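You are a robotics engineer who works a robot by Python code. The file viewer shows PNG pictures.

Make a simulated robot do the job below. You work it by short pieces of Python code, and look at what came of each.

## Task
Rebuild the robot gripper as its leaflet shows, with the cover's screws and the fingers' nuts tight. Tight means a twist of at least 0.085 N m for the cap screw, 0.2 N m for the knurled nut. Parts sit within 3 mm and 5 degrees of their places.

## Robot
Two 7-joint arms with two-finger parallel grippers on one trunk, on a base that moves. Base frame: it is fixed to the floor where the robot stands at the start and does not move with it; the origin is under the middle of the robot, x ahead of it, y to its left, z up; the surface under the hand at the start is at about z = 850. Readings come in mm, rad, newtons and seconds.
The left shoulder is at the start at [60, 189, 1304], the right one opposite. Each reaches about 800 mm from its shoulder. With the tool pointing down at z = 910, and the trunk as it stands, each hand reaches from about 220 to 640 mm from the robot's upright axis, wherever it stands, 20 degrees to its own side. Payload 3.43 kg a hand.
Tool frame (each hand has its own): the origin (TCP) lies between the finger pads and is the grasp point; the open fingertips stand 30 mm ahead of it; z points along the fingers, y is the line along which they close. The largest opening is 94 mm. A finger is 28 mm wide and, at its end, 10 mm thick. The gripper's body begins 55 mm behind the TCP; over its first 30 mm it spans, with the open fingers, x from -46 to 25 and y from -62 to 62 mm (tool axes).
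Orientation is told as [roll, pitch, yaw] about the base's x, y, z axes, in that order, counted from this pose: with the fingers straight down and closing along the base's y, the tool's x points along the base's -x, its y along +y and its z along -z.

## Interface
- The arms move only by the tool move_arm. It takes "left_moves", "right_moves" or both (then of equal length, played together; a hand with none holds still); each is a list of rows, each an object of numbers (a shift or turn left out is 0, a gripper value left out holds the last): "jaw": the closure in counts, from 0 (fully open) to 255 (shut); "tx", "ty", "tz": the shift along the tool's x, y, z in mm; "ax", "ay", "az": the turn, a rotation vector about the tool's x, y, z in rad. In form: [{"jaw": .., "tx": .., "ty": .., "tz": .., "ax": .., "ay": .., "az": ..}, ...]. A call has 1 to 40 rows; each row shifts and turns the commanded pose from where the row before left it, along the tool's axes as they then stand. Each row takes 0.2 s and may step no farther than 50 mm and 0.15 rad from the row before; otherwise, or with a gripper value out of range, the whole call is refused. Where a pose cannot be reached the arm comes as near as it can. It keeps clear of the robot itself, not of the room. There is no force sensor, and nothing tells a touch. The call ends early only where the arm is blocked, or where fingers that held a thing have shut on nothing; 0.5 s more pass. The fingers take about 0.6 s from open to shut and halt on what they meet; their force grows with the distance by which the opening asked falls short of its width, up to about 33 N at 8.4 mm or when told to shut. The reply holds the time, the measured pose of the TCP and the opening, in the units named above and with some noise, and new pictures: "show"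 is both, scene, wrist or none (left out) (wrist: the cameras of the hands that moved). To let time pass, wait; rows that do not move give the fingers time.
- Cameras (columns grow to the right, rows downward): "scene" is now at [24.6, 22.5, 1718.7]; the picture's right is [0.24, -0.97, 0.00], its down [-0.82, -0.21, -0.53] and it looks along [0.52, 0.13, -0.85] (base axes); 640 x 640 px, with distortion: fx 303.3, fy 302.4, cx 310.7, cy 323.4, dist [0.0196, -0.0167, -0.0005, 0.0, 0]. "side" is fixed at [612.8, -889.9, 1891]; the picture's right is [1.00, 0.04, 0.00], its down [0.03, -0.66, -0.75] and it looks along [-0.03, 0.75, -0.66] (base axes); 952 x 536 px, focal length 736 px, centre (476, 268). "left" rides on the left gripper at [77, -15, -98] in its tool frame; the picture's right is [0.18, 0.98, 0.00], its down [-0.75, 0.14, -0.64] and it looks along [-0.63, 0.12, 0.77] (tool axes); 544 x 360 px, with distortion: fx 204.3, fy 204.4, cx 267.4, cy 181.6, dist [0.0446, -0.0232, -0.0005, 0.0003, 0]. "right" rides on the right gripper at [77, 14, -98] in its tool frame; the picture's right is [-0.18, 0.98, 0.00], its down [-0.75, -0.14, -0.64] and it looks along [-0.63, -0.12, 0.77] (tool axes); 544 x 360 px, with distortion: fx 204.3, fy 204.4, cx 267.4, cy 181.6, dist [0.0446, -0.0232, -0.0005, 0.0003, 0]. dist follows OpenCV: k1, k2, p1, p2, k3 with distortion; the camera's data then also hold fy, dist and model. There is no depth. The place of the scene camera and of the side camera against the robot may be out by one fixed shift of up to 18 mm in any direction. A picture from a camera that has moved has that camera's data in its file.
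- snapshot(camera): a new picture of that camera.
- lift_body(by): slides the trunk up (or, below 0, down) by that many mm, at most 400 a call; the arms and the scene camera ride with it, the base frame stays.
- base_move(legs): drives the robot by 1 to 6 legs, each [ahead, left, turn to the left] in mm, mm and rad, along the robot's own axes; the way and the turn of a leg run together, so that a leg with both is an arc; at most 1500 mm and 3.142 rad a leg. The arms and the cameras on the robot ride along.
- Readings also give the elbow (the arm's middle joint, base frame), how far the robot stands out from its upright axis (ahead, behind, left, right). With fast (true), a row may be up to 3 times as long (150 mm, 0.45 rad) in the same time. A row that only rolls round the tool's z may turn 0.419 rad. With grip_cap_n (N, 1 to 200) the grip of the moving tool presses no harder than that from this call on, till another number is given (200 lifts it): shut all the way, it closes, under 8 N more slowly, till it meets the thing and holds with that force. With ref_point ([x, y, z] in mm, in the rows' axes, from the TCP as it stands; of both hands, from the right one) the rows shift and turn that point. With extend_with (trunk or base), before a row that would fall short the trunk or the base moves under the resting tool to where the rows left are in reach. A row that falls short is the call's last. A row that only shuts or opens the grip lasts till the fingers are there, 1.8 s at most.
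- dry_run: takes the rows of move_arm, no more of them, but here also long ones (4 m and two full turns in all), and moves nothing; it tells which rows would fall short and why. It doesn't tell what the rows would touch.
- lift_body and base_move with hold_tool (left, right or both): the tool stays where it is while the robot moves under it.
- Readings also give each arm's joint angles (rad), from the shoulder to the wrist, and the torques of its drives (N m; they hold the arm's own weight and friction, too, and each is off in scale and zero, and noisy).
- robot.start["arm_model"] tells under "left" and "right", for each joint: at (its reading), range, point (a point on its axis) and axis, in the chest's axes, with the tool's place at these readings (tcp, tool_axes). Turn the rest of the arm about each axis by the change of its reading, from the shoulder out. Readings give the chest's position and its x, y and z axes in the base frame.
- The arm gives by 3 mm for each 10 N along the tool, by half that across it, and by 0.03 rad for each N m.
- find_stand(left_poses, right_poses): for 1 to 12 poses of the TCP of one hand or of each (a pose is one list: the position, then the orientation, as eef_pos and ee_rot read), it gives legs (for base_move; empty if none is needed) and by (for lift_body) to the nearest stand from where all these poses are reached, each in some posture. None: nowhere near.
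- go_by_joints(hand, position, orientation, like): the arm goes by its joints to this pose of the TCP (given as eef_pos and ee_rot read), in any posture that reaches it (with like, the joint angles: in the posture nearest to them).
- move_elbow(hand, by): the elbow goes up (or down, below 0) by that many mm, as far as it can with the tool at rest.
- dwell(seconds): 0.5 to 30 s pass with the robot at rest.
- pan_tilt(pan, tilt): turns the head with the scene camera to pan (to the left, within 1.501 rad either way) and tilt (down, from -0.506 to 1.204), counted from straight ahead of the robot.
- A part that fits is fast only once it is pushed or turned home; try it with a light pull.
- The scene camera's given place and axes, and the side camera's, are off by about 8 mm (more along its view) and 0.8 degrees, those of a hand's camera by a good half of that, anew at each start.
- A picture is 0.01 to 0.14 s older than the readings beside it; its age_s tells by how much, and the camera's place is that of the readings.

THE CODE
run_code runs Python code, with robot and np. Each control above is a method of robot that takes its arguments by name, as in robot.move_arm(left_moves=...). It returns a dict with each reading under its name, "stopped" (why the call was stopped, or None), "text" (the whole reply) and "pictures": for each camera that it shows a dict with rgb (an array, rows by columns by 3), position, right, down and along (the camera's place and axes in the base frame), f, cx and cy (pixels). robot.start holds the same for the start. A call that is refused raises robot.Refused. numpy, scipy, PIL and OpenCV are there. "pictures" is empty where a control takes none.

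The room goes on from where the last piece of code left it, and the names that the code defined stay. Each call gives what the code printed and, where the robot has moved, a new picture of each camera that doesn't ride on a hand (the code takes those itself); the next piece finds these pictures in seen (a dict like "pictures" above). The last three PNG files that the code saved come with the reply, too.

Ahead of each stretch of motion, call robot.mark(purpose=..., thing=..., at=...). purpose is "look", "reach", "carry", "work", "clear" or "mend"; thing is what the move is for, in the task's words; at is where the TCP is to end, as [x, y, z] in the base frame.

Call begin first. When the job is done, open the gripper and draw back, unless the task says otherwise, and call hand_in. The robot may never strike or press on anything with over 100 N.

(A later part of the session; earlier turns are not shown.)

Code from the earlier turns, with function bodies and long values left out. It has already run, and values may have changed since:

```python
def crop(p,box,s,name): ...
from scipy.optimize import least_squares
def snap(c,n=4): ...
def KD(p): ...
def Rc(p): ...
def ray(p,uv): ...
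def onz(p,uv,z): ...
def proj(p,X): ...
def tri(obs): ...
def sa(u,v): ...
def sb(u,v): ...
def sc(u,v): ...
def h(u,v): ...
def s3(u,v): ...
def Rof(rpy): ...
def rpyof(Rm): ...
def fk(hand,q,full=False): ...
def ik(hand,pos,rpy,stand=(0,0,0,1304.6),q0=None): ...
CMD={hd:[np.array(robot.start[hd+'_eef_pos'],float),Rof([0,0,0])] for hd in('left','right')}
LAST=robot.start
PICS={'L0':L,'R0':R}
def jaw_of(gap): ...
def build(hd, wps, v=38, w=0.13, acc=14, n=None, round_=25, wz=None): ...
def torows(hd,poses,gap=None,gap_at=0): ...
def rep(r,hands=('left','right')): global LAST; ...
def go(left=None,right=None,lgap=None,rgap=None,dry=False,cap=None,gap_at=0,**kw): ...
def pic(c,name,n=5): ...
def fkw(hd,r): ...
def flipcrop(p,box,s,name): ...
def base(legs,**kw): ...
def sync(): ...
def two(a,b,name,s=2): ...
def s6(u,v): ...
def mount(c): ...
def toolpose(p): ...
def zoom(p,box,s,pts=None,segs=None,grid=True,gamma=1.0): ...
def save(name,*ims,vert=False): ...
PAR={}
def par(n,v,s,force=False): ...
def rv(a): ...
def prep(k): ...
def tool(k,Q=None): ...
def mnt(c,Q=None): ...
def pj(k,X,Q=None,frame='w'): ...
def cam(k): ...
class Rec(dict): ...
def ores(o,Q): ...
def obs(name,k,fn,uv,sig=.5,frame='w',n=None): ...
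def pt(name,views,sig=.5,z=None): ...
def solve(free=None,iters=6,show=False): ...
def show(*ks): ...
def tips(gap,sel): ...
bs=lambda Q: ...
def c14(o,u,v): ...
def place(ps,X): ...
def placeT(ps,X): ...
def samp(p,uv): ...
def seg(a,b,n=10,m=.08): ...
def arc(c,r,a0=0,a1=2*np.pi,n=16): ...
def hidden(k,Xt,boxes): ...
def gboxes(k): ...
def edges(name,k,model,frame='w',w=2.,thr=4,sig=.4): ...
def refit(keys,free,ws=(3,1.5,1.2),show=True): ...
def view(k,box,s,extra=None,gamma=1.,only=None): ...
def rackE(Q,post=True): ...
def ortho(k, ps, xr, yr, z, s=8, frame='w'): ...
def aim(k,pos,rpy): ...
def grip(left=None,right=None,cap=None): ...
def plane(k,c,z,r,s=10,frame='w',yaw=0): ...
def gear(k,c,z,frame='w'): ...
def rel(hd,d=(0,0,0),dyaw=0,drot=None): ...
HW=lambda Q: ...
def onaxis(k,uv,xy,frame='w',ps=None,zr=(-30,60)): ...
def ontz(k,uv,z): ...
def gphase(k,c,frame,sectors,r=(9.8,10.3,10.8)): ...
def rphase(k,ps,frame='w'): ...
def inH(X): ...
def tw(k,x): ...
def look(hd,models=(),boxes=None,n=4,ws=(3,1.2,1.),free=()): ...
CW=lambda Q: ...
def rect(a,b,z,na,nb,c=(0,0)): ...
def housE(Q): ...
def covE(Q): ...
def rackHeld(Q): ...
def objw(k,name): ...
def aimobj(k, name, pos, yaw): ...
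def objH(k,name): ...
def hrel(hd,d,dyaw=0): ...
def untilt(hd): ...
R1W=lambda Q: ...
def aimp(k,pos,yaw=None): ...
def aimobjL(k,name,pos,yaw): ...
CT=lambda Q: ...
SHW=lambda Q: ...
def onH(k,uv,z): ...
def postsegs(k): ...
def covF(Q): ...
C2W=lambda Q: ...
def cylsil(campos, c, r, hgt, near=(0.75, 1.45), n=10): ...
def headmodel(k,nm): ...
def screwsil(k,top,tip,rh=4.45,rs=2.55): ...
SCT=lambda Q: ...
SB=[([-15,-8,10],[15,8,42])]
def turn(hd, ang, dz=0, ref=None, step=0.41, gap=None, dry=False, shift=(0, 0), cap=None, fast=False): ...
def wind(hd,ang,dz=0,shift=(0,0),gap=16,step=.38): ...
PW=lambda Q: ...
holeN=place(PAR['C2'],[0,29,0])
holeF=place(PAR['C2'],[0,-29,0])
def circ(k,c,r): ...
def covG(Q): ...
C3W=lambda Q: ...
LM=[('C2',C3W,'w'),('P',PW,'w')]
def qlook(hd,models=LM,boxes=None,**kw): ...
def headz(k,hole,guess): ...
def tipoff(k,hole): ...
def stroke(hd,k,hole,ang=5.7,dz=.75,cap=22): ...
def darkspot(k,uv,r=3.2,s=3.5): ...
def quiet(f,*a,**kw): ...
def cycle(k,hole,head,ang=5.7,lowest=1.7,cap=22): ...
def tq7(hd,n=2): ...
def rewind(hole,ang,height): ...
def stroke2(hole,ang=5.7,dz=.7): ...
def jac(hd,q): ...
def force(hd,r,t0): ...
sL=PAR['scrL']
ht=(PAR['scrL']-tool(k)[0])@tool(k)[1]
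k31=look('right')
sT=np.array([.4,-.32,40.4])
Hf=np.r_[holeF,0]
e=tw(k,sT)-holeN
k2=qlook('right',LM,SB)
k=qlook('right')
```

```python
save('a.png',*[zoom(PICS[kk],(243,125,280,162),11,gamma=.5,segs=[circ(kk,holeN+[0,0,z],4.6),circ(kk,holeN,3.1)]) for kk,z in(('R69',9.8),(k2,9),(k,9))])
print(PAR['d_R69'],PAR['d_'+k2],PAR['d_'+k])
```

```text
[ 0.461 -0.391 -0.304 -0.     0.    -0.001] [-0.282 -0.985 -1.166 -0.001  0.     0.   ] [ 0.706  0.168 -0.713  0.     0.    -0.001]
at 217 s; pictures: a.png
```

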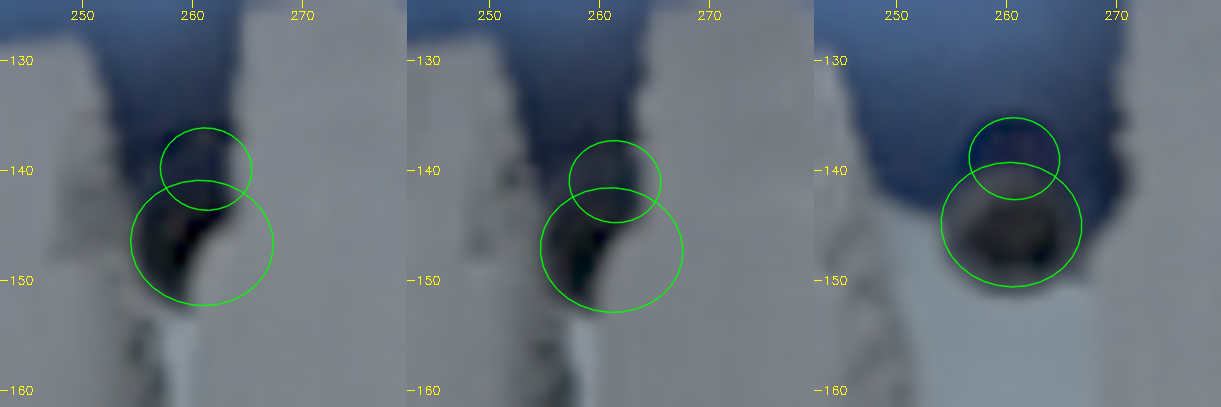

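```python
hN=holeN+[-.4,-.1,0]
quiet(go,right=[rel('right',[.3,.7,-1.2])],rgap=13)
def stroke3(hole,ang=5.8,dz=.74,cap=25):
    quiet(grip,right=0,cap=cap)
    k1=qlook('right',boxes=SB); o=tipoff(k1,hole)
    r=quiet(turn,'right',ang,dz,ref=(o[0],0),step=.39)
    k2=qlook('right',boxes=SB); s=tool(k1)[0][2]-tool(k2)[0][2]
    print(f't{r["t"]} sank',round(s,2),tool(k2)[0]-hole,o[:2],tipoff(k2,hole)[:2],'gap',PICS[k1]['read']['right_finger_gap'],r['right_finger_gap'],r['right_joint torques'],round(r['right_ee_rot'][2]-rpyof(CMD['right'][1])[2],4)); return k1,k2,s
head=9.5
for i in range(4):
    k1,k2,s=stroke3(hN); head-=.74
    k=rewind(hN,5.8,max(head-4.7,2.5))
k1,k2,s=stroke3(hN,cap=200)
```

```text
t222.5 sank 1.16 [ 0.099 -0.493 33.94 ] [ 0.357 -0.28 ] [ 0.528 -0.332] gap 8.7 8.6 [-1.94, -14.6, -9.56, -3.03, 0.0, -0.41, -0.19] 0.008
R74 hand [ 0.566 -0.317 35.014] head 9.05 0.7
t231.6 sank 1.17 [ 0.669  0.259 34.061] [-0.438 -0.273] [-0.528 -0.312] gap 9.2 8.7 [-1.13, -12.33, -7.25, -1.63, -0.15, 0.08, -0.19] 0.005
R77 hand [ 0.49  -0.525 34.217] head 9.05 0.7
t240.1 sank 0.75 [-0.235 -0.815 33.458] [ 0.87  -0.187] [ 0.958 -0.326] gap 9.1 8.8 [-2.1, -14.49, -9.93, -3.44, -0.15, -0.48, -0.13] 0.008
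R80 hand [ 0.444  0.325 35.319] head 8.7 0.87
t248.6 sank 0.77 [ 0.665  0.469 33.813] [-0.439 -0.228] [-0.853 -0.248] gap 8.6 7.6 [-1.18, -12.72, -6.8, -0.97, -0.25, 0.37, -0.17] 0.006
R83 hand [-0.337 -0.09  34.466] head 5.95 0.79
Traceback (most recent call last):
  File "code84", line 14, in <module>
    k1,k2,s=stroke3(hN,cap=200)
            ~~~~~~~^^^^^^^^^^^^
  File "code84", line 7, in stroke3
    r=quiet(turn,'right',ang,dz,ref=(o[0],0),step=.39)
  File "code67", line 10, in quiet
    if LAST.get('stopped'): raise RuntimeError(LAST['stopped'])
                            ^^^^^^^^^^^^^^^^^^^^^^^^^^^^^^^^^^^
RuntimeError: stopped in row 16 (right hand): the held thing left the tool; the commanded pose is now the measured one
at 258 s; pictures: scene, side
```

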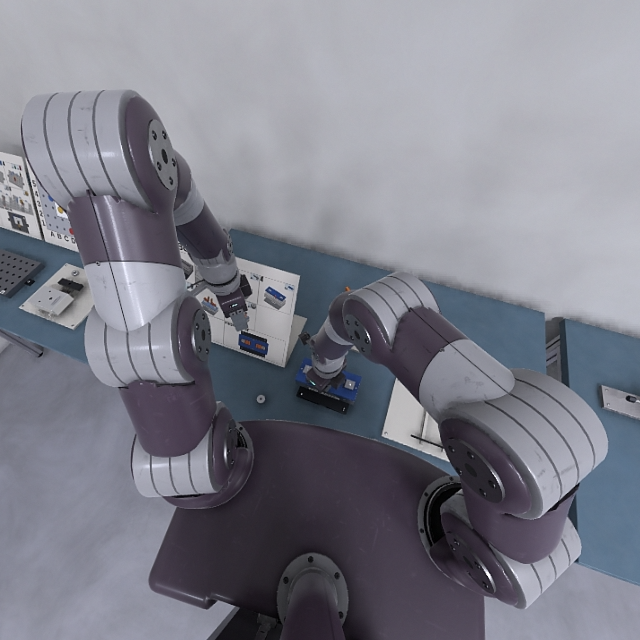

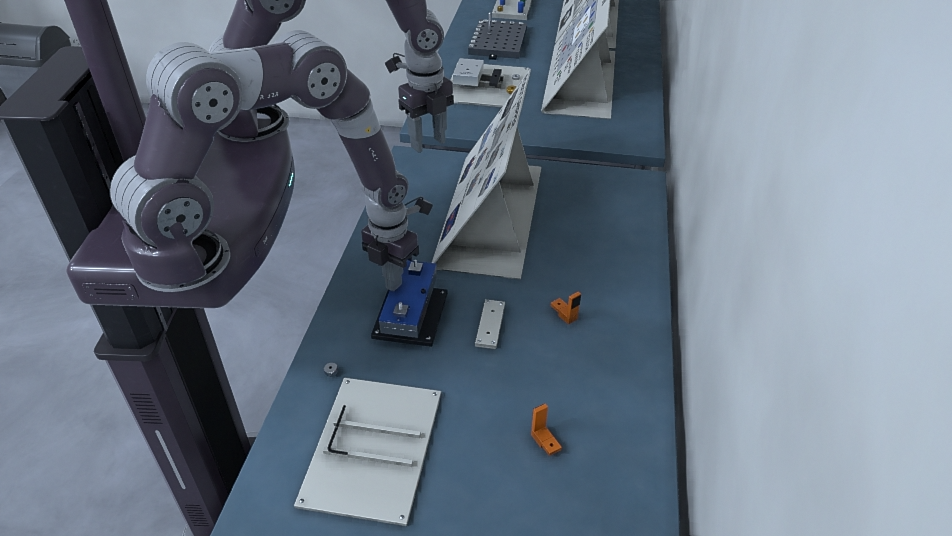

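```python
print(LAST['right_eef_pos'],LAST['right_ee_rot'],LAST['right_finger_gap'],LAST['right_joint angles'],LAST['right_joint torques'],CMD['right'][0],rpyof(CMD['right'][1]))
def resync(hd): CMD[hd]=[np.array(LAST[hd+'_eef_pos'],float),Rof(LAST[hd+'_ee_rot'])]
resync('right')
k=qlook('right',boxes=SB); e=tool(k)[0]-hN; print(e,rpyof(tool(k)[1]))
robot.mark(purpose='work',thing='second cap screw',at=[*holeN[:2],950])
ang=LAST['right_joint angles'][6]+2.89
quiet(wind,'right',-ang,dz=e[2]-32.4,shift=-e[:2],gap=18)
k=qlook('right'); print(k,'hand',tool(k)[0]-hN,rpyof(tool(k)[1]),'head',*headz(k,hN,5.5))
save('a.png',*[zoom(PICS[kk],(243,125,280,162),9,gamma=.5,segs=[circ(kk,hN+[0,0,z],4.6)]) for kk,z in(('R77',8),('R80',7.3),('R83',6.5),(k,5.8))])
```

```text
[408.4, 124.2, 954.4] [0.001, 0.0, -2.09] 0.1 [-0.761, 0.543, 0.979, 1.33, 0.0, 0.29, 2.852] [-1.25, -12.79, -7.4, -2.02, -0.13, -0.23, -0.12] [405.125 125.644 948.146] [ 0.    0.   -2.15]
[ 0.826  0.297 35.988] [ 0.001 -0.001 -2.089]
R86 hand [-0.351  0.583 33.228] [ 0.004 -0.002 -2.629] head 4.9 0.39
at 262 s; pictures: scene, side, a.png
```

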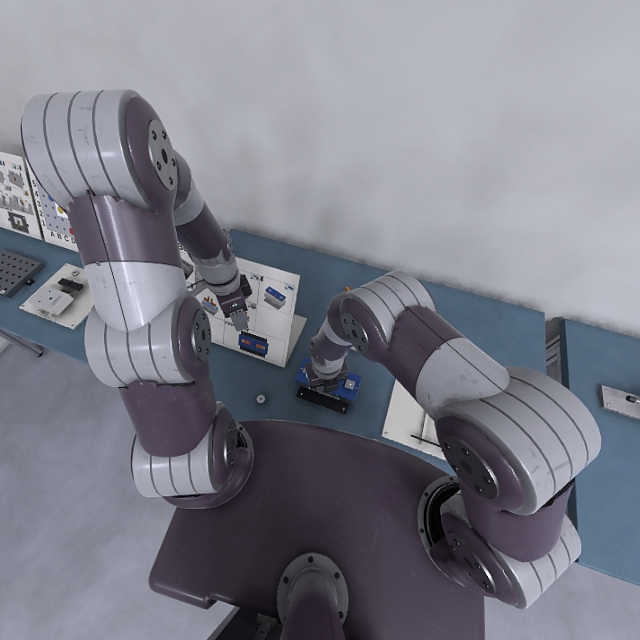

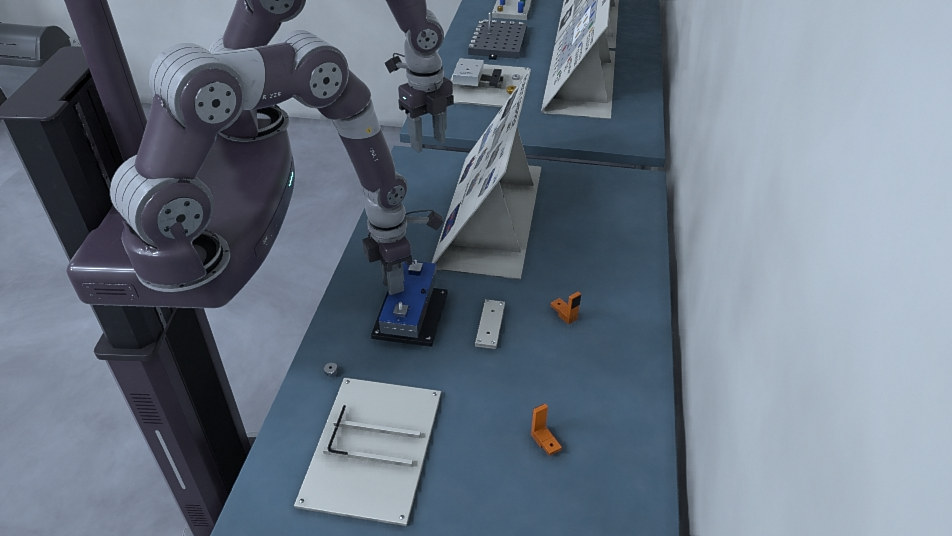

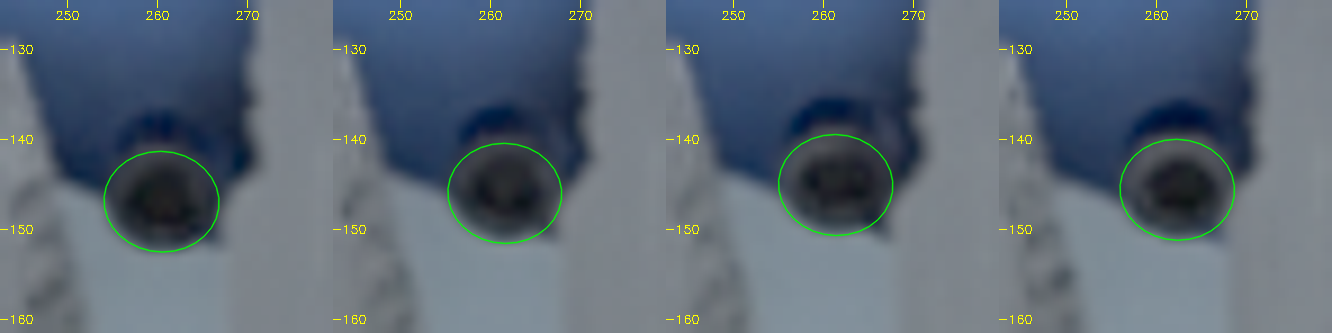

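```python
quiet(go,right=[rel('right',[.3,-.5,-1.3])],rgap=13)
k1,k2,s=stroke3(hN,dz=.5,cap=200)
print(LAST['chest position'],LAST['right_joint angles'])
c16,c17,c20=cam('R16'),cam('R17'),cam('R20')
save('a.png',zoom(PICS['R16'],(320,0,380,120),8,gamma=.5),zoom(PICS['R17'],(345,10,425,170),6,gamma=.5),zoom(PICS['R18'],(360,10,450,170),6,gamma=.5))
```

```text
t267.0 sank -0.03 [ 0.681  0.332 32.445] [-0.437 -0.204] [-0.54  -0.326] gap 7.9 8.9 [-1.0, -11.89, -6.33, -1.22, -0.01, -0.14, -0.08] -0.003
[90.3, 70.3, 1300.9] [-0.759, 0.555, 0.984, 1.318, 0.005, 0.288, 2.906]
at 267 s; pictures: scene, side, a.png
```

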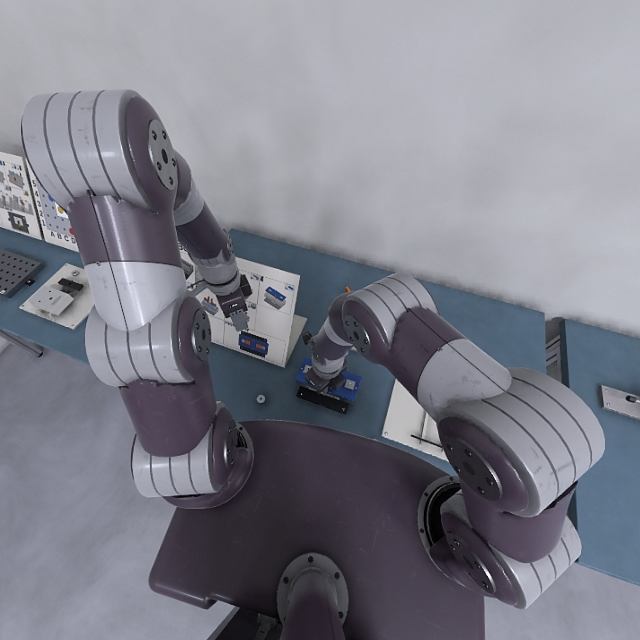

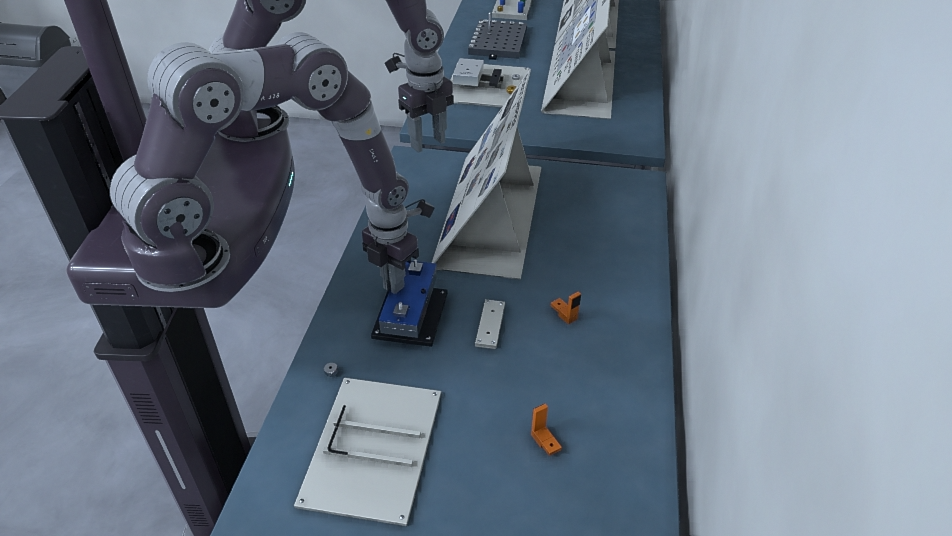

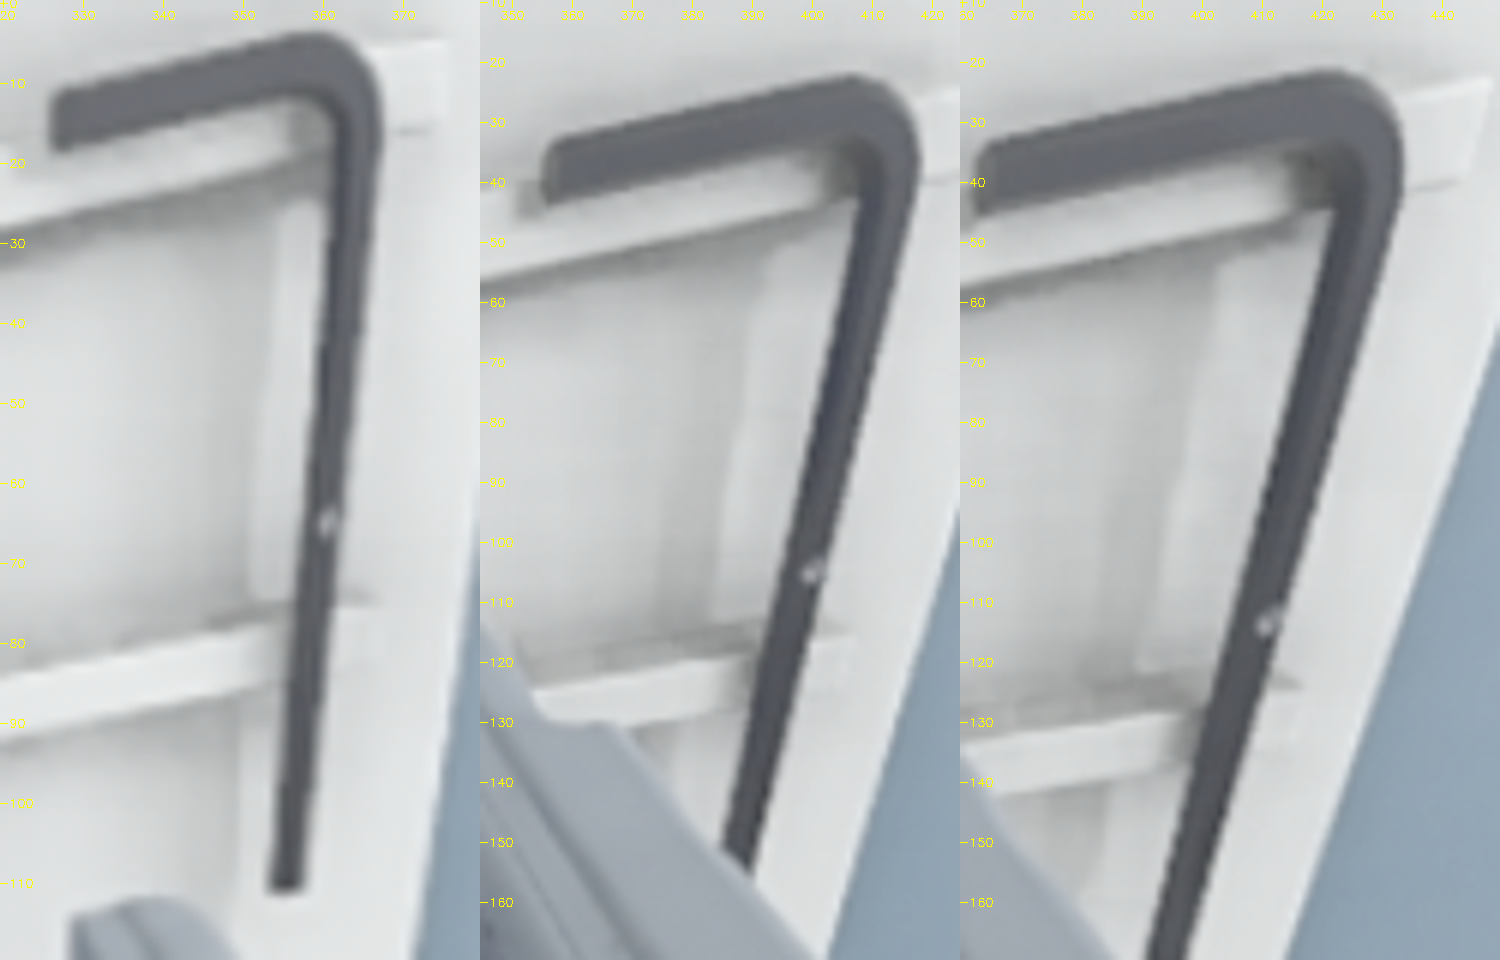

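```python
tipS=tri([(c16,(325.6,14.8)),(c17,(354.8,38.8))]); endL=tri([(c16,(355.3,111.3)),(c20,(355.3,87.4))]); print(tipS,endL)
B=onz(c16,[(364.6,6.3)],869); E_=onz(c16,[(355.3,111.3)],869); T_=onz(c16,[(325.6,14.8)],869); d=E_-B
# key frame: origin at the corner of the two axes, x along the long arm, short arm along -y, z normal to the L
par('K',[*B,np.arctan2(d[1],d[0])],[3,3,1.5,.05],force=True); par('kd',[np.linalg.norm(d),np.linalg.norm(T_-B),2.5,2.5],[3,3,.6,.6],force=True)
def keyE(Q,cp,x0=9,x1=None,ends=True):
    Ll,Ls,rl,rs=Q['kd']; E=[]
    for a,b,r,n in(([x0,0,0],[Ll-2 if x1 is None else x1,0,0],rl,20),([0,-9,0],[0,-Ls+1.5,0],rs,10)):
        a,b=np.array(a,float),np.array(b,float); w=np.cross(b-a,a-cp); w/=np.linalg.norm(w)
        E+=[seg(a+s*r*w,b+s*r*w,n,.02) for s in(-1,1)]
    if ends: E+=[seg([Ll,-1.5,0],[Ll,1.5,0],3),seg([-1.3,-Ls,0],[1.3,-Ls,0],3)]
    return np.concatenate(E)
ks=('R16','R17','R18','R20')
for kk in ks:
    cp=(cam(kk)['position']-PAR['K'][:3])@rv([0,0,PAR['K'][3]]); edges('K',kk,lambda Q,cp=cp:place(Q['K'],keyE(Q,cp)),sig=.4,thr=20)
refit(['K@'+kk for kk in ks],['K','kd','d_R20'],ws=(2.5,1.5,1)); show('K','kd','d_R20')
def hexfit(k,c,z):
    # centre and corner angle of the socket from the radial brightness step
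    c=np.array(c[:2],float); t=np.linspace(0,2*np.pi,72,endpoint=False); r=np.arange(1.2,4.2,.05)
    for it in range(3):
        X=np.stack([c[0]+np.outer(np.cos(t),r),c[1]+np.outer(np.sin(t),r),np.full((72,len(r)),z)],-1)
        g=samp(PICS[k],pj(k,X).reshape(72,-1,2))[...,:2].mean(-1); D=g[:,8:]-g[:,:-8]; rr=r[4:-4][(D*(np.abs(r[4:-4]-2.75)<.8)).argmax(1)]
        A=np.c_[t*0+1,np.cos(t),np.sin(t),np.cos(2*t),np.sin(2*t),np.cos(6*t),np.sin(6*t)]
        s=least_squares(lambda p:A@p-rr,np.r_[2.7,np.zeros(6)],loss='soft_l1',f_scale=.15).x; c=c+s[1:3]
    return c,s[0],complex(s[5],s[6])
Z=[];CC=[]
for kk in PICS:
    if kk[0]=='R' and kk[1:].isdigit() and int(kk[1:])>=66:
        c,r,z=hexfit(kk,holeF,holeF[2]+5.6); Z.append(z); CC.append(np.r_[c-holeF[:2],r,np.degrees(np.angle(z))/6%60,abs(z),rpyof(tool(kk)[1])[2]])
CC=np.array(CC)
for m in(CC[:,5]<-2.4,CC[:,5]>-2.4): print(m.sum(),np.median(CC[m],0),CC[m].std(0))
print('corner angle',np.degrees(np.angle(np.sum(Z)))/6%60)
G=lambda im,g=.5:(255*(im/255.)**g).astype(np.uint8)
avg=np.mean([ortho(kk,Hf,(-7,7),(-7,7),5.6,25) for kk in PICS if kk[0]=='R' and int(kk[1:])>=66],0)
save('a.png',G(ortho('R17',PAR['K'],(-12,95),(-42,15),0,9)),G(avg))
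```

```text
(array([ 369.747, -217.182,  867.447]), [array([-0.1,  0.1]), array([ 0.1, -0.2])]) (array([ 348.118, -119.138,  865.823]), [array([-0.2,  0. ]), array([ 0.2, -0. ])])
{'K@R16': (66, 0.19), 'K@R17': (55, 0.11), 'K@R18': (59, 0.1), 'K@R20': (33, 0.11)}
K [ 337.3   -213.226  870.522    1.44 ] sd [0.158 0.079 0.28  0.001]
kd [92.603 33.826  2.448  2.805] sd [0.286 0.123 0.025 0.031]
d_R20 [-0.5843 -0.1984  0.0205 -0.0001  0.0002 -0.    ] sd [0.266 0.404 0.637 0.001 0.001 0.001]
16 [-0.255 -0.441  2.886 24.508  0.066 -2.627] [0.137 0.091 0.092 7.949 0.025 0.024]
7 [-0.239 -0.297  2.831 27.723  0.071 -2.142] [0.099 0.133 0.077 8.18  0.03  0.02 ]
corner angle 26.18116859770753
at 267 s; pictures: a.png
```

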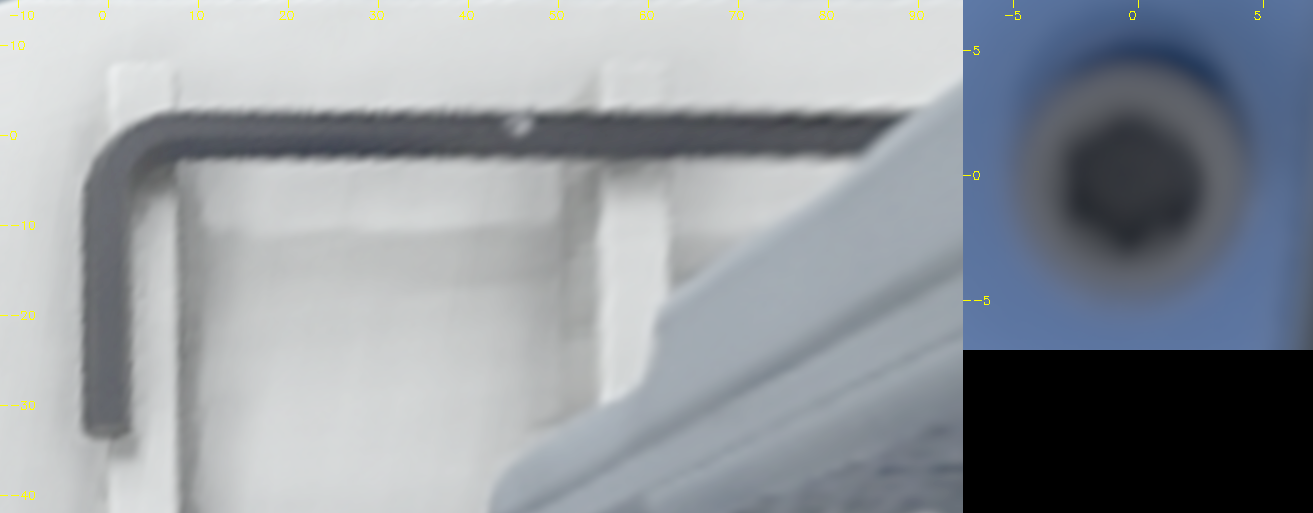

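```python
print('plate',tri([(c16,(241.7,171.7)),(cam('R7'),h(348,658-520)),(cam('R0'),h(451,179))]))
robot.mark(purpose='clear',thing='second cap screw',at=[365,45,975])
quiet(grip,right=20)
xd=CMD['right'][1][:,0].copy(); yd=CMD['right'][1][:,1].copy()
go(right=[rel('right',[0,0,9]),rel('right',-66*xd-14*yd+[0,0,10])],acc=9,round_=4)
kh=qlook('right',n=16); print(kh,tool(kh)[0]-hN)
c,r,z=hexfit(kh,hN,hN[2]+5.8); print(c-holeN[:2],r,np.degrees(np.angle(z))/6%60,abs(z))
save('a.png',G(ortho(kh,np.r_[holeN,0],(-7,7),(-7,7),5.8,25)),view(kh,(150,0,400,130),3))
```

```text
plate (array([512.101, -72.311, 856.347]), [array([-0.1,  0. ]), array([ 0.1, -0.4]), array([-0.2,  0.2])])
t269.1 right [358.9, 74.8, 961.5] [0.004, 0.002, -2.15] gap 19.7 cmd [360.   75.9 959. ] [ 0.001  0.    -2.148] q [-0.756, 0.358, 1.114, 1.552, -0.023, 0.113, 2.93] tq [-1.06, -9.76, -6.87, -1.56, -0.16, -0.04, -0.1]
R89 [-46.985 -47.896  42.641]
[ 0.085 -0.751] 2.586923975743996 28.002978703398146 0.12066395934024504
at 269 s; pictures: scene, side, a.png
```

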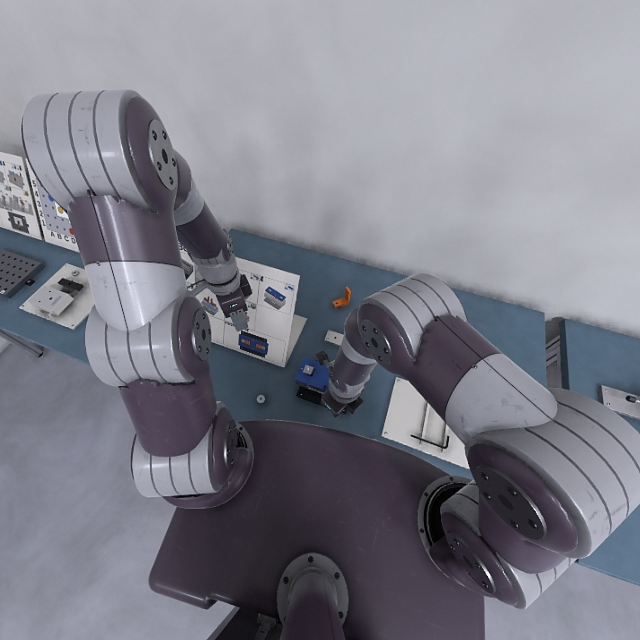

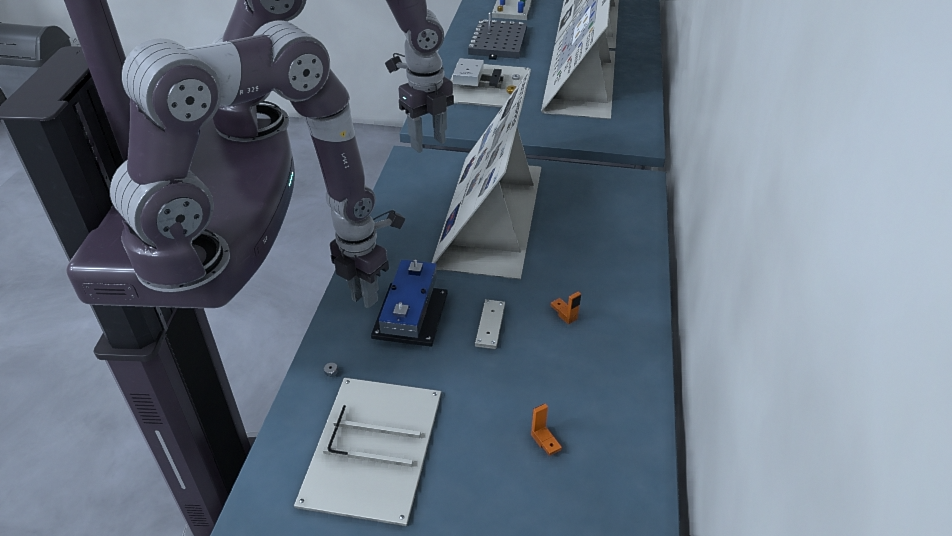

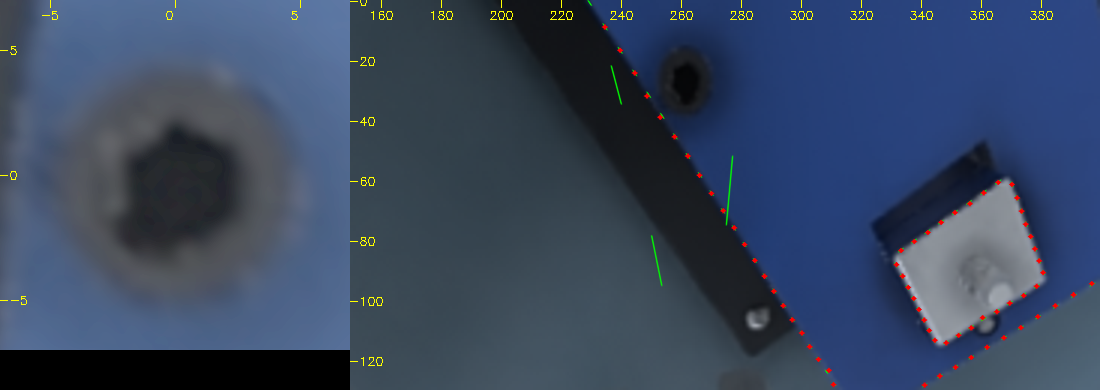

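```python
Kp=PAR['K'].copy(); Rk=rv([0,0,Kp[3]]); al=np.pi/6
# tool axes in the key's frame
zt=np.array([0,-np.sin(al),-np.cos(al)]); xt=np.array([-1.,0,0]); A_kt=np.stack([xt,np.cross(zt,xt),zt],1)
GX=30.; GZ=26.5   # grip place along the long arm; key axis ahead of the TCP
o_kt=np.array([GX,0,0])-GZ*zt
def toolFromKey(o,Rkey): return o+Rkey@o_kt,Rkey@A_kt
def keyUse(psi):
    xk=np.array([np.cos(psi-np.pi/2),np.sin(psi-np.pi/2),0]); yk=np.array([0,0,1.]); return np.stack([xk,yk,np.cross(xk,yk)],1)
Pg,Rg=toolFromKey(Kp[:3],Rk); print(Pg,rpyof(Rg),Rg[:,2])
for bx in(-60,-90):
    st=(bx,70,0,1301); q=np.array([0,.6,1.0,1.6,0,-.6,-1.6])
    for nm,(pp,RR) in [('pre',(Pg+[0,0,60],Rg)),('grasp',(Pg,Rg))]+[(f'{n} {a}',toolFromKey(hh+[0,0,37],keyUse(np.radians(a)))) for n,hh in(('F',holeF),('N',holeN)) for a in(57,20,-3,-40)]:
        if nm=='F 57': q[6]=1.5
        q,e,pts=ik('right',pp,rpyof(RR),st,q); print(bx,nm,q.round(2),round(e,1),'wrist',pts[5].round(),'elbow',pts[3].round())
```

```text
[ 328.085 -181.751  893.472] [-0.524  0.     1.44 ] [ 0.496 -0.065 -0.866]
-60 pre [ 0.21  0.52  1.05  1.71 -0.06 -0.67 -1.59] 0.0 wrist [ 227. -168. 1131.] elbow [ 231. -170. 1404.]
-60 grasp [ 0.21  0.76  1.07  1.52 -0.06 -0.73 -1.6 ] 0.0 wrist [ 227. -168. 1071.] elbow [ 246. -173. 1343.]
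-60 F 57 [-0.13  1.03  0.68  1.19 -0.99 -0.9   1.8 ] 0.0 wrist [ 381.  -69. 1071.] elbow [ 284.  -82. 1326.]
-60 F 20 [-0.45  0.92  0.8   1.4   0.1  -1.02  1.57] 0.0 wrist [ 287.   19. 1071.] elbow [ 248.    0. 1341.]
-60 F -3 [-0.69  0.98  0.71  1.37  0.77 -0.99  1.5 ] 0.0 wrist [ 263.   96. 1071.] elbow [ 219.   60. 1338.]
-60 F -40 [-0.86  1.27  0.38  1.07  1.8  -1.09  1.08] 0.0 wrist [ 292.  222. 1071.] elbow [ 198.  112. 1303.]
-60 N 57 [-0.18  1.12  0.42  1.63 -0.81 -1.06  1.55] 0.0 wrist [ 323.  -61. 1071.] elbow [ 296.  -67. 1343.]
-60 N 20 [-0.57  1.06  0.51  1.78  0.2  -1.26  1.62] 0.0 wrist [ 229.   26. 1071.] elbow [ 249.   39. 1343.]
-60 N -3 [-0.82  1.1   0.44  1.72  0.83 -1.12  1.67] 0.0 wrist [ 205.  104. 1071.] elbow [ 202.  101. 1344.]
-60 N -40 [-0.98  1.3   0.19  1.37  1.83 -1.1   1.26] 0.0 wrist [ 234.  229. 1071.] elbow [ 174.  140. 1322.]
-90 pre [ 0.18  0.56  1.    1.64 -0.05 -0.58 -1.58] 0.0 wrist [ 227. -168. 1131.] elbow [ 207. -165. 1403.]
-90 grasp [ 0.18  0.79  1.01  1.46 -0.04 -0.64 -1.58] 0.0 wrist [ 227. -168. 1071.] elbow [ 223. -168. 1344.]
-90 F 57 [-0.12  1.12  0.58  1.12 -1.06 -0.86  1.9 ] 0.0 wrist [ 381.  -69. 1071.] elbow [ 262.  -84. 1316.]
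-90 F 20 [-0.41  0.99  0.7   1.36  0.07 -0.95  1.56] 0.0 wrist [ 287.   19. 1071.] elbow [ 230.   -6. 1337.]
-90 F -3 [-0.63  1.04  0.61  1.34  0.75 -0.94  1.46] 0.0 wrist [ 263.   96. 1071.] elbow [ 204.   53. 1334.]
-90 F -40 [-0.81  1.35  0.28  1.01  1.79 -1.09  1.  ] 0.0 wrist [ 292.  222. 1071.] elbow [ 182.  106. 1292.]
-90 N 57 [-0.16  1.19  0.3   1.59 -0.86 -1.    1.63] 0.0 wrist [ 323.  -61. 1071.] elbow [ 272.  -70. 1339.]
-90 N 20 [-0.51  1.12  0.4   1.76  0.15 -1.19  1.6 ] 0.0 wrist [ 229.   26. 1071.] elbow [ 232.   28. 1344.]
-90 N -3 [-0.76  1.16  0.33  1.71  0.79 -1.08  1.61] 0.0 wrist [ 205.  104. 1071.] elbow [ 191.   90. 1343.]
-90 N -40 [-0.92  1.37  0.1   1.34  1.8  -1.09  1.19] 0.0 wrist [ 234.  229. 1071.] elbow [ 160.  132. 1315.]
at 269 s; pictures: none, as the robot has not moved
```

```python
robot.mark(purpose='reach',thing='hex key',at=list(Pg))
r=base([[-172,0,0]],hold_tool='right'); sync()
def stand(): c=LAST['chest position']; return (c[0],c[1],LAST['robot x, y, heading'][2],c[2])
Ppre=Pg+[0,0,30]-25*Rg[:,2]
qpre,e,_=ik('right',Ppre,rpyof(Rg),stand(),np.array([0,.7,.9,1.6,0,-.6,-1.6])); print(qpre,e)
q0=np.array(LAST['right_joint angles'])
for u in np.linspace(0,1,9):
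    p,R_=fk('right',q0+(qpre-q0)*u); p=p+LAST['chest position']; print((p+R_@[0,0,30]).round(),(p+R_@[100,15,-90]).round())
```

```text
base [-80.9    69.      0.006] [-77.2, 68.8, 1299.5] [[1.0, 0.0028, -0.002], [-0.0028, 1.0, -0.001], [0.002, 0.001, 1.0]]
t273.2 left [289.3, 351.2, 1128.2] [-0.003, -0.002, -0.894] gap 43.7 cmd [ 292.1  355.1 1130. ] [ 0.     0.    -0.892] q [0.297, 0.541, -0.108, 2.29, 0.009, 0.421, -1.203] tq [0.07, -11.16, -5.77, -1.82, 0.13, 0.06, -0.09]
t273.2 right [362.7, 76.4, 960.8] [0.0, -0.001, -2.147] gap 19.7 cmd [360.   75.9 959. ] [ 0.001  0.    -2.148] q [-0.475, 0.745, 0.794, 1.107, -0.002, 0.494, 2.628] tq [-1.48, -15.19, -8.27, -2.47, -0.16, -0.15, -0.1]
[ 0.2    0.606  0.97   1.74  -0.047 -0.696 -1.59 ] 0.00016324402091160776
[361.  74. 931.] [ 428.  149. 1052.]
[371.  38. 920.] [ 391.  133. 1044.]
[376.   3. 912.] [ 344.   98. 1033.]
[377. -32. 906.] [ 296.   45. 1016.]
[374. -66. 903.] [258. -22. 998.]
[368. -99. 903.] [233. -96. 984.]
[ 358. -130.  906.] [ 225. -169.  981.]
[ 345. -158.  911.] [ 230. -231.  991.]
[ 329. -185.  919.] [ 243. -274. 1016.]
at 273 s; pictures: scene, side
```

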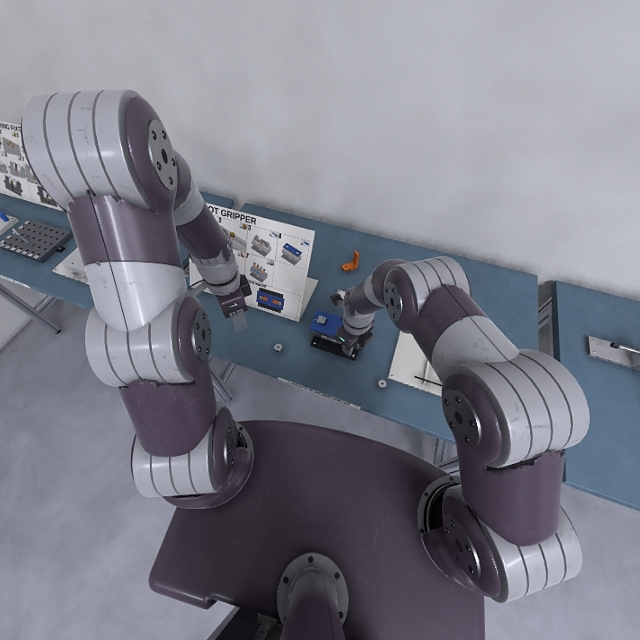

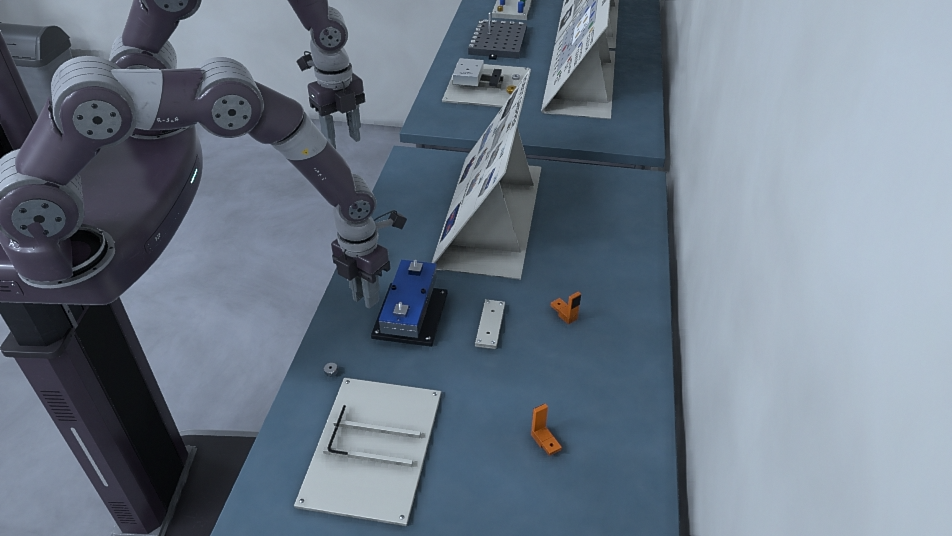

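```python
kh2=qlook('right',n=10); c,r,z=hexfit(kh2,hN,hN[2]+5.8); print(c-holeN[:2],r,np.degrees(np.angle(z))/6%60,abs(z),PAR['d_'+kh2])
go(right=[([350,5,975],[0,0,-1.6])],rgap=13,acc=20,w=.145)
qpre,e,_=ik('right',Ppre,rpyof(Rg),stand(),np.array([0,.7,.9,1.6,0,-.6,-1.6]))
r=robot.go_by_joints(hand='right',position=[float(x) for x in Ppre],orientation=[float(x) for x in rpyof(Rg)],like=[float(x) for x in qpre])
CMD['right']=[Ppre.copy(),Rg.copy()]; rep(r,['right'])
def keylook():
    k=qlook('right',[]); cp=(cam(k)['position']-PAR['K'][:3])@rv([0,0,PAR['K'][3]])
    edges('K',k,lambda Q,cp=cp:place(Q['K'],keyE(Q,cp)),sig=.4,thr=20); refit(['K@'+k],['d_'+k],ws=(4,2,1)); return k
k=keylook(); show('d_'+k)
refit(['K@'+k],['K','kd','d_'+k,'d_R20'],ws=(1.2,)); show('K','kd','d_'+k); print(tool(k)[0]-CMD['right'][0],rpyof(tool(k)[1]))
save('a.png',view(k,(170,40,350,200),5),G(ortho(kh2,np.r_[holeN,0],(-7,7),(-7,7),5.8,25)))
```

```text
[ 0.345 -0.319] 2.87565459926988 30.566235578600654 0.05071140735546822 [-0.007 -0.254 -0.626 -0.     0.    -0.001]
t274.8 right [348.0, 4.5, 974.9] [0.002, 0.006, -1.603] gap 12.6 cmd [350.   5. 975.] [ 0.   0.  -1.6] q [-0.323, 0.581, 0.885, 1.276, 0.012, 0.394, 1.918] tq [-1.6, -13.14, -8.42, -2.7, -0.19, -0.06, -0.09]
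t278.9 right [314.7, -180.0, 945.1] [-0.525, 0.003, 1.44] gap 12.6 cmd [ 315.7 -180.1  945.1] [-0.524  0.     1.44 ] q [0.197, 0.602, 0.998, 1.712, -0.047, -0.698, -1.59] tq [-1.79, -11.48, -5.6, -0.06, -0.07, -0.84, -0.16]
{'K@R91': (39, 0.31)}
d_R91 [ 0.151   0.2702  0.3119  0.0001 -0.     -0.0001] sd [0.377 0.178 0.572 0.001 0.001 0.001]
{'K@R91': (40, 0.29)}
K [ 337.279 -213.225  870.492    1.44 ] sd [0.148 0.075 0.263 0.001]
kd [92.619 33.856  2.439  2.766] sd [0.285 0.119 0.024 0.03 ]
d_R91 [ 0.1483  0.3028  0.2319  0.0002  0.     -0.0001] sd [0.433 0.179 0.578 0.001 0.001 0.001]
[-0.077 -0.066  0.792] [-0.525  0.002  1.441]
at 279 s; pictures: scene, side, a.png
```

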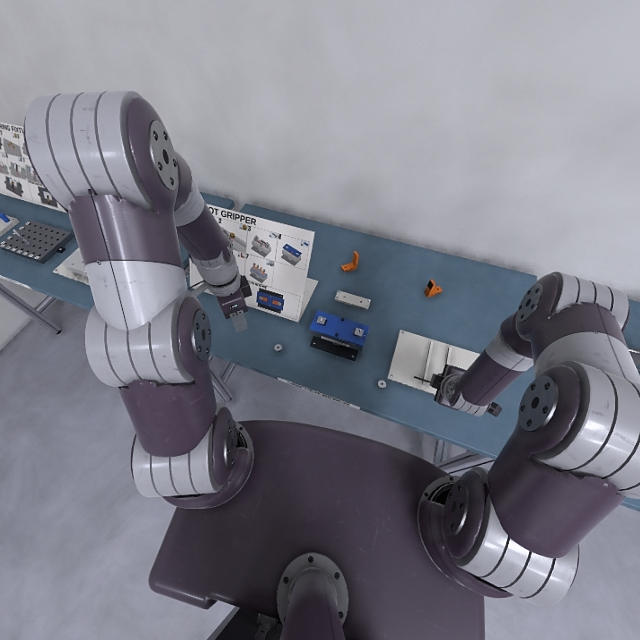

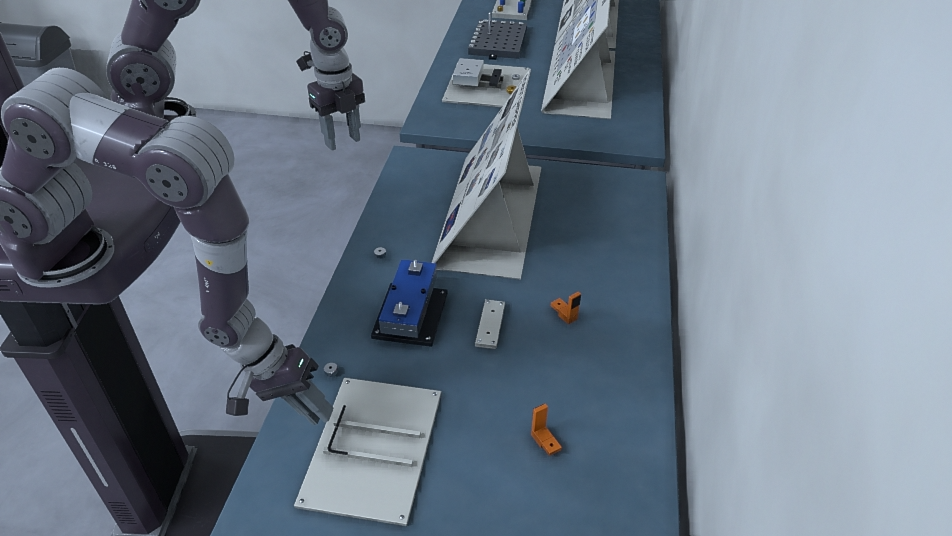

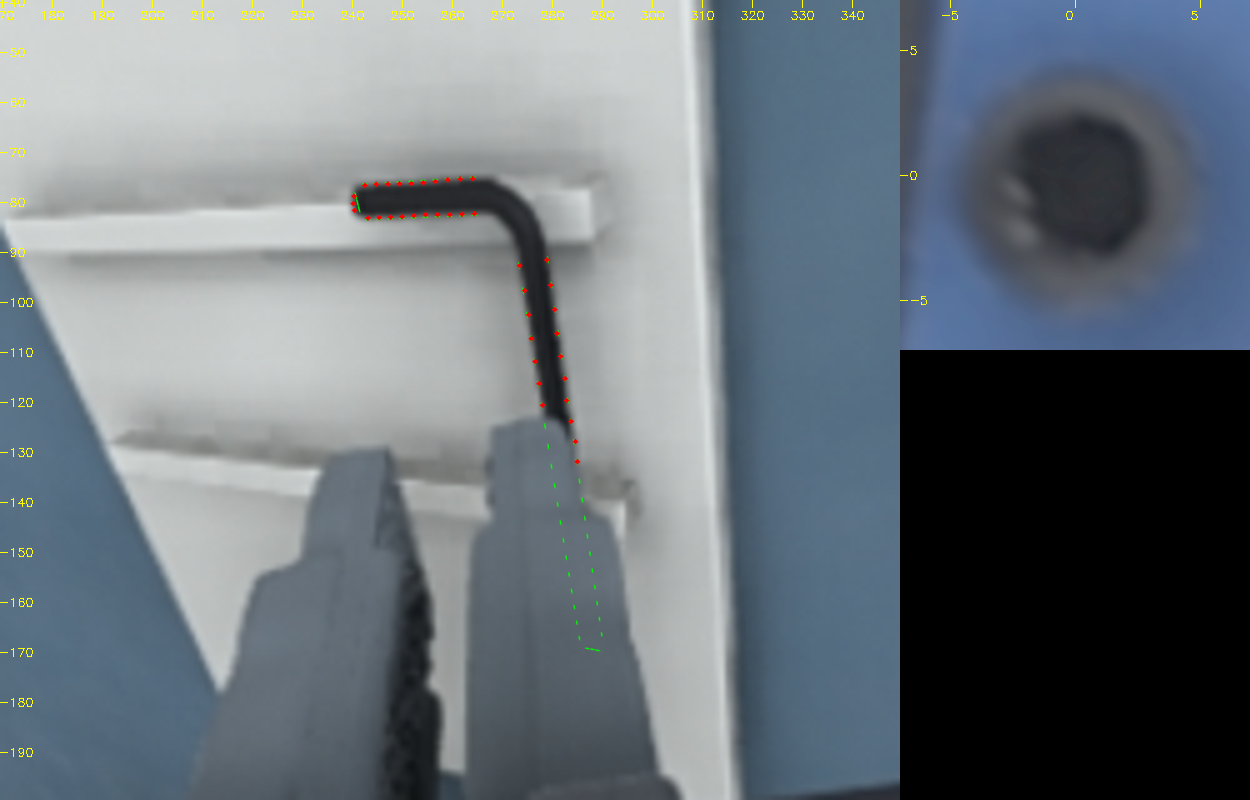

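```python
GX=31.;GZ=25.3; o_kt=np.array([GX,0,0])-GZ*zt
Kp=PAR['K'].copy(); Rk=rv([0,0,Kp[3]]); Pg,Rg=toolFromKey(Kp[:3],Rk)
a=aim(k,Pg,Rg)
go(right=[(a[0]-14*Rg[:,2],a[1]),a],v=12,acc=4,round_=6)
k=keylook(); t,Rt=tool(k); ko=(place(Kp,[GX,0,0])-t)@Rt; print('key axis in tool',ko,Rt.T@Rk[:,0],PAR['d_'+k])
save('a.png',view(k,(200,70,320,190),6))
```

```text
t280.5 right [329.8, -179.6, 892.8] [-0.525, 0.003, 1.44] gap 12.6 cmd [ 328.9 -180.8  891.6] [-0.522 -0.002  1.439] q [0.188, 0.815, 0.99, 1.513, -0.042, -0.702, -1.588] tq [-1.02, -12.53, -4.97, -0.1, -0.14, -0.72, -0.11]
{'K@R92': (34, 0.42)}
key axis in tool [ 0.293  0.642 25.547] [-1.    -0.002 -0.001] [-0.365 -0.561  0.097 -0.     0.    -0.   ]
at 280 s; pictures: scene, side, a.png
```

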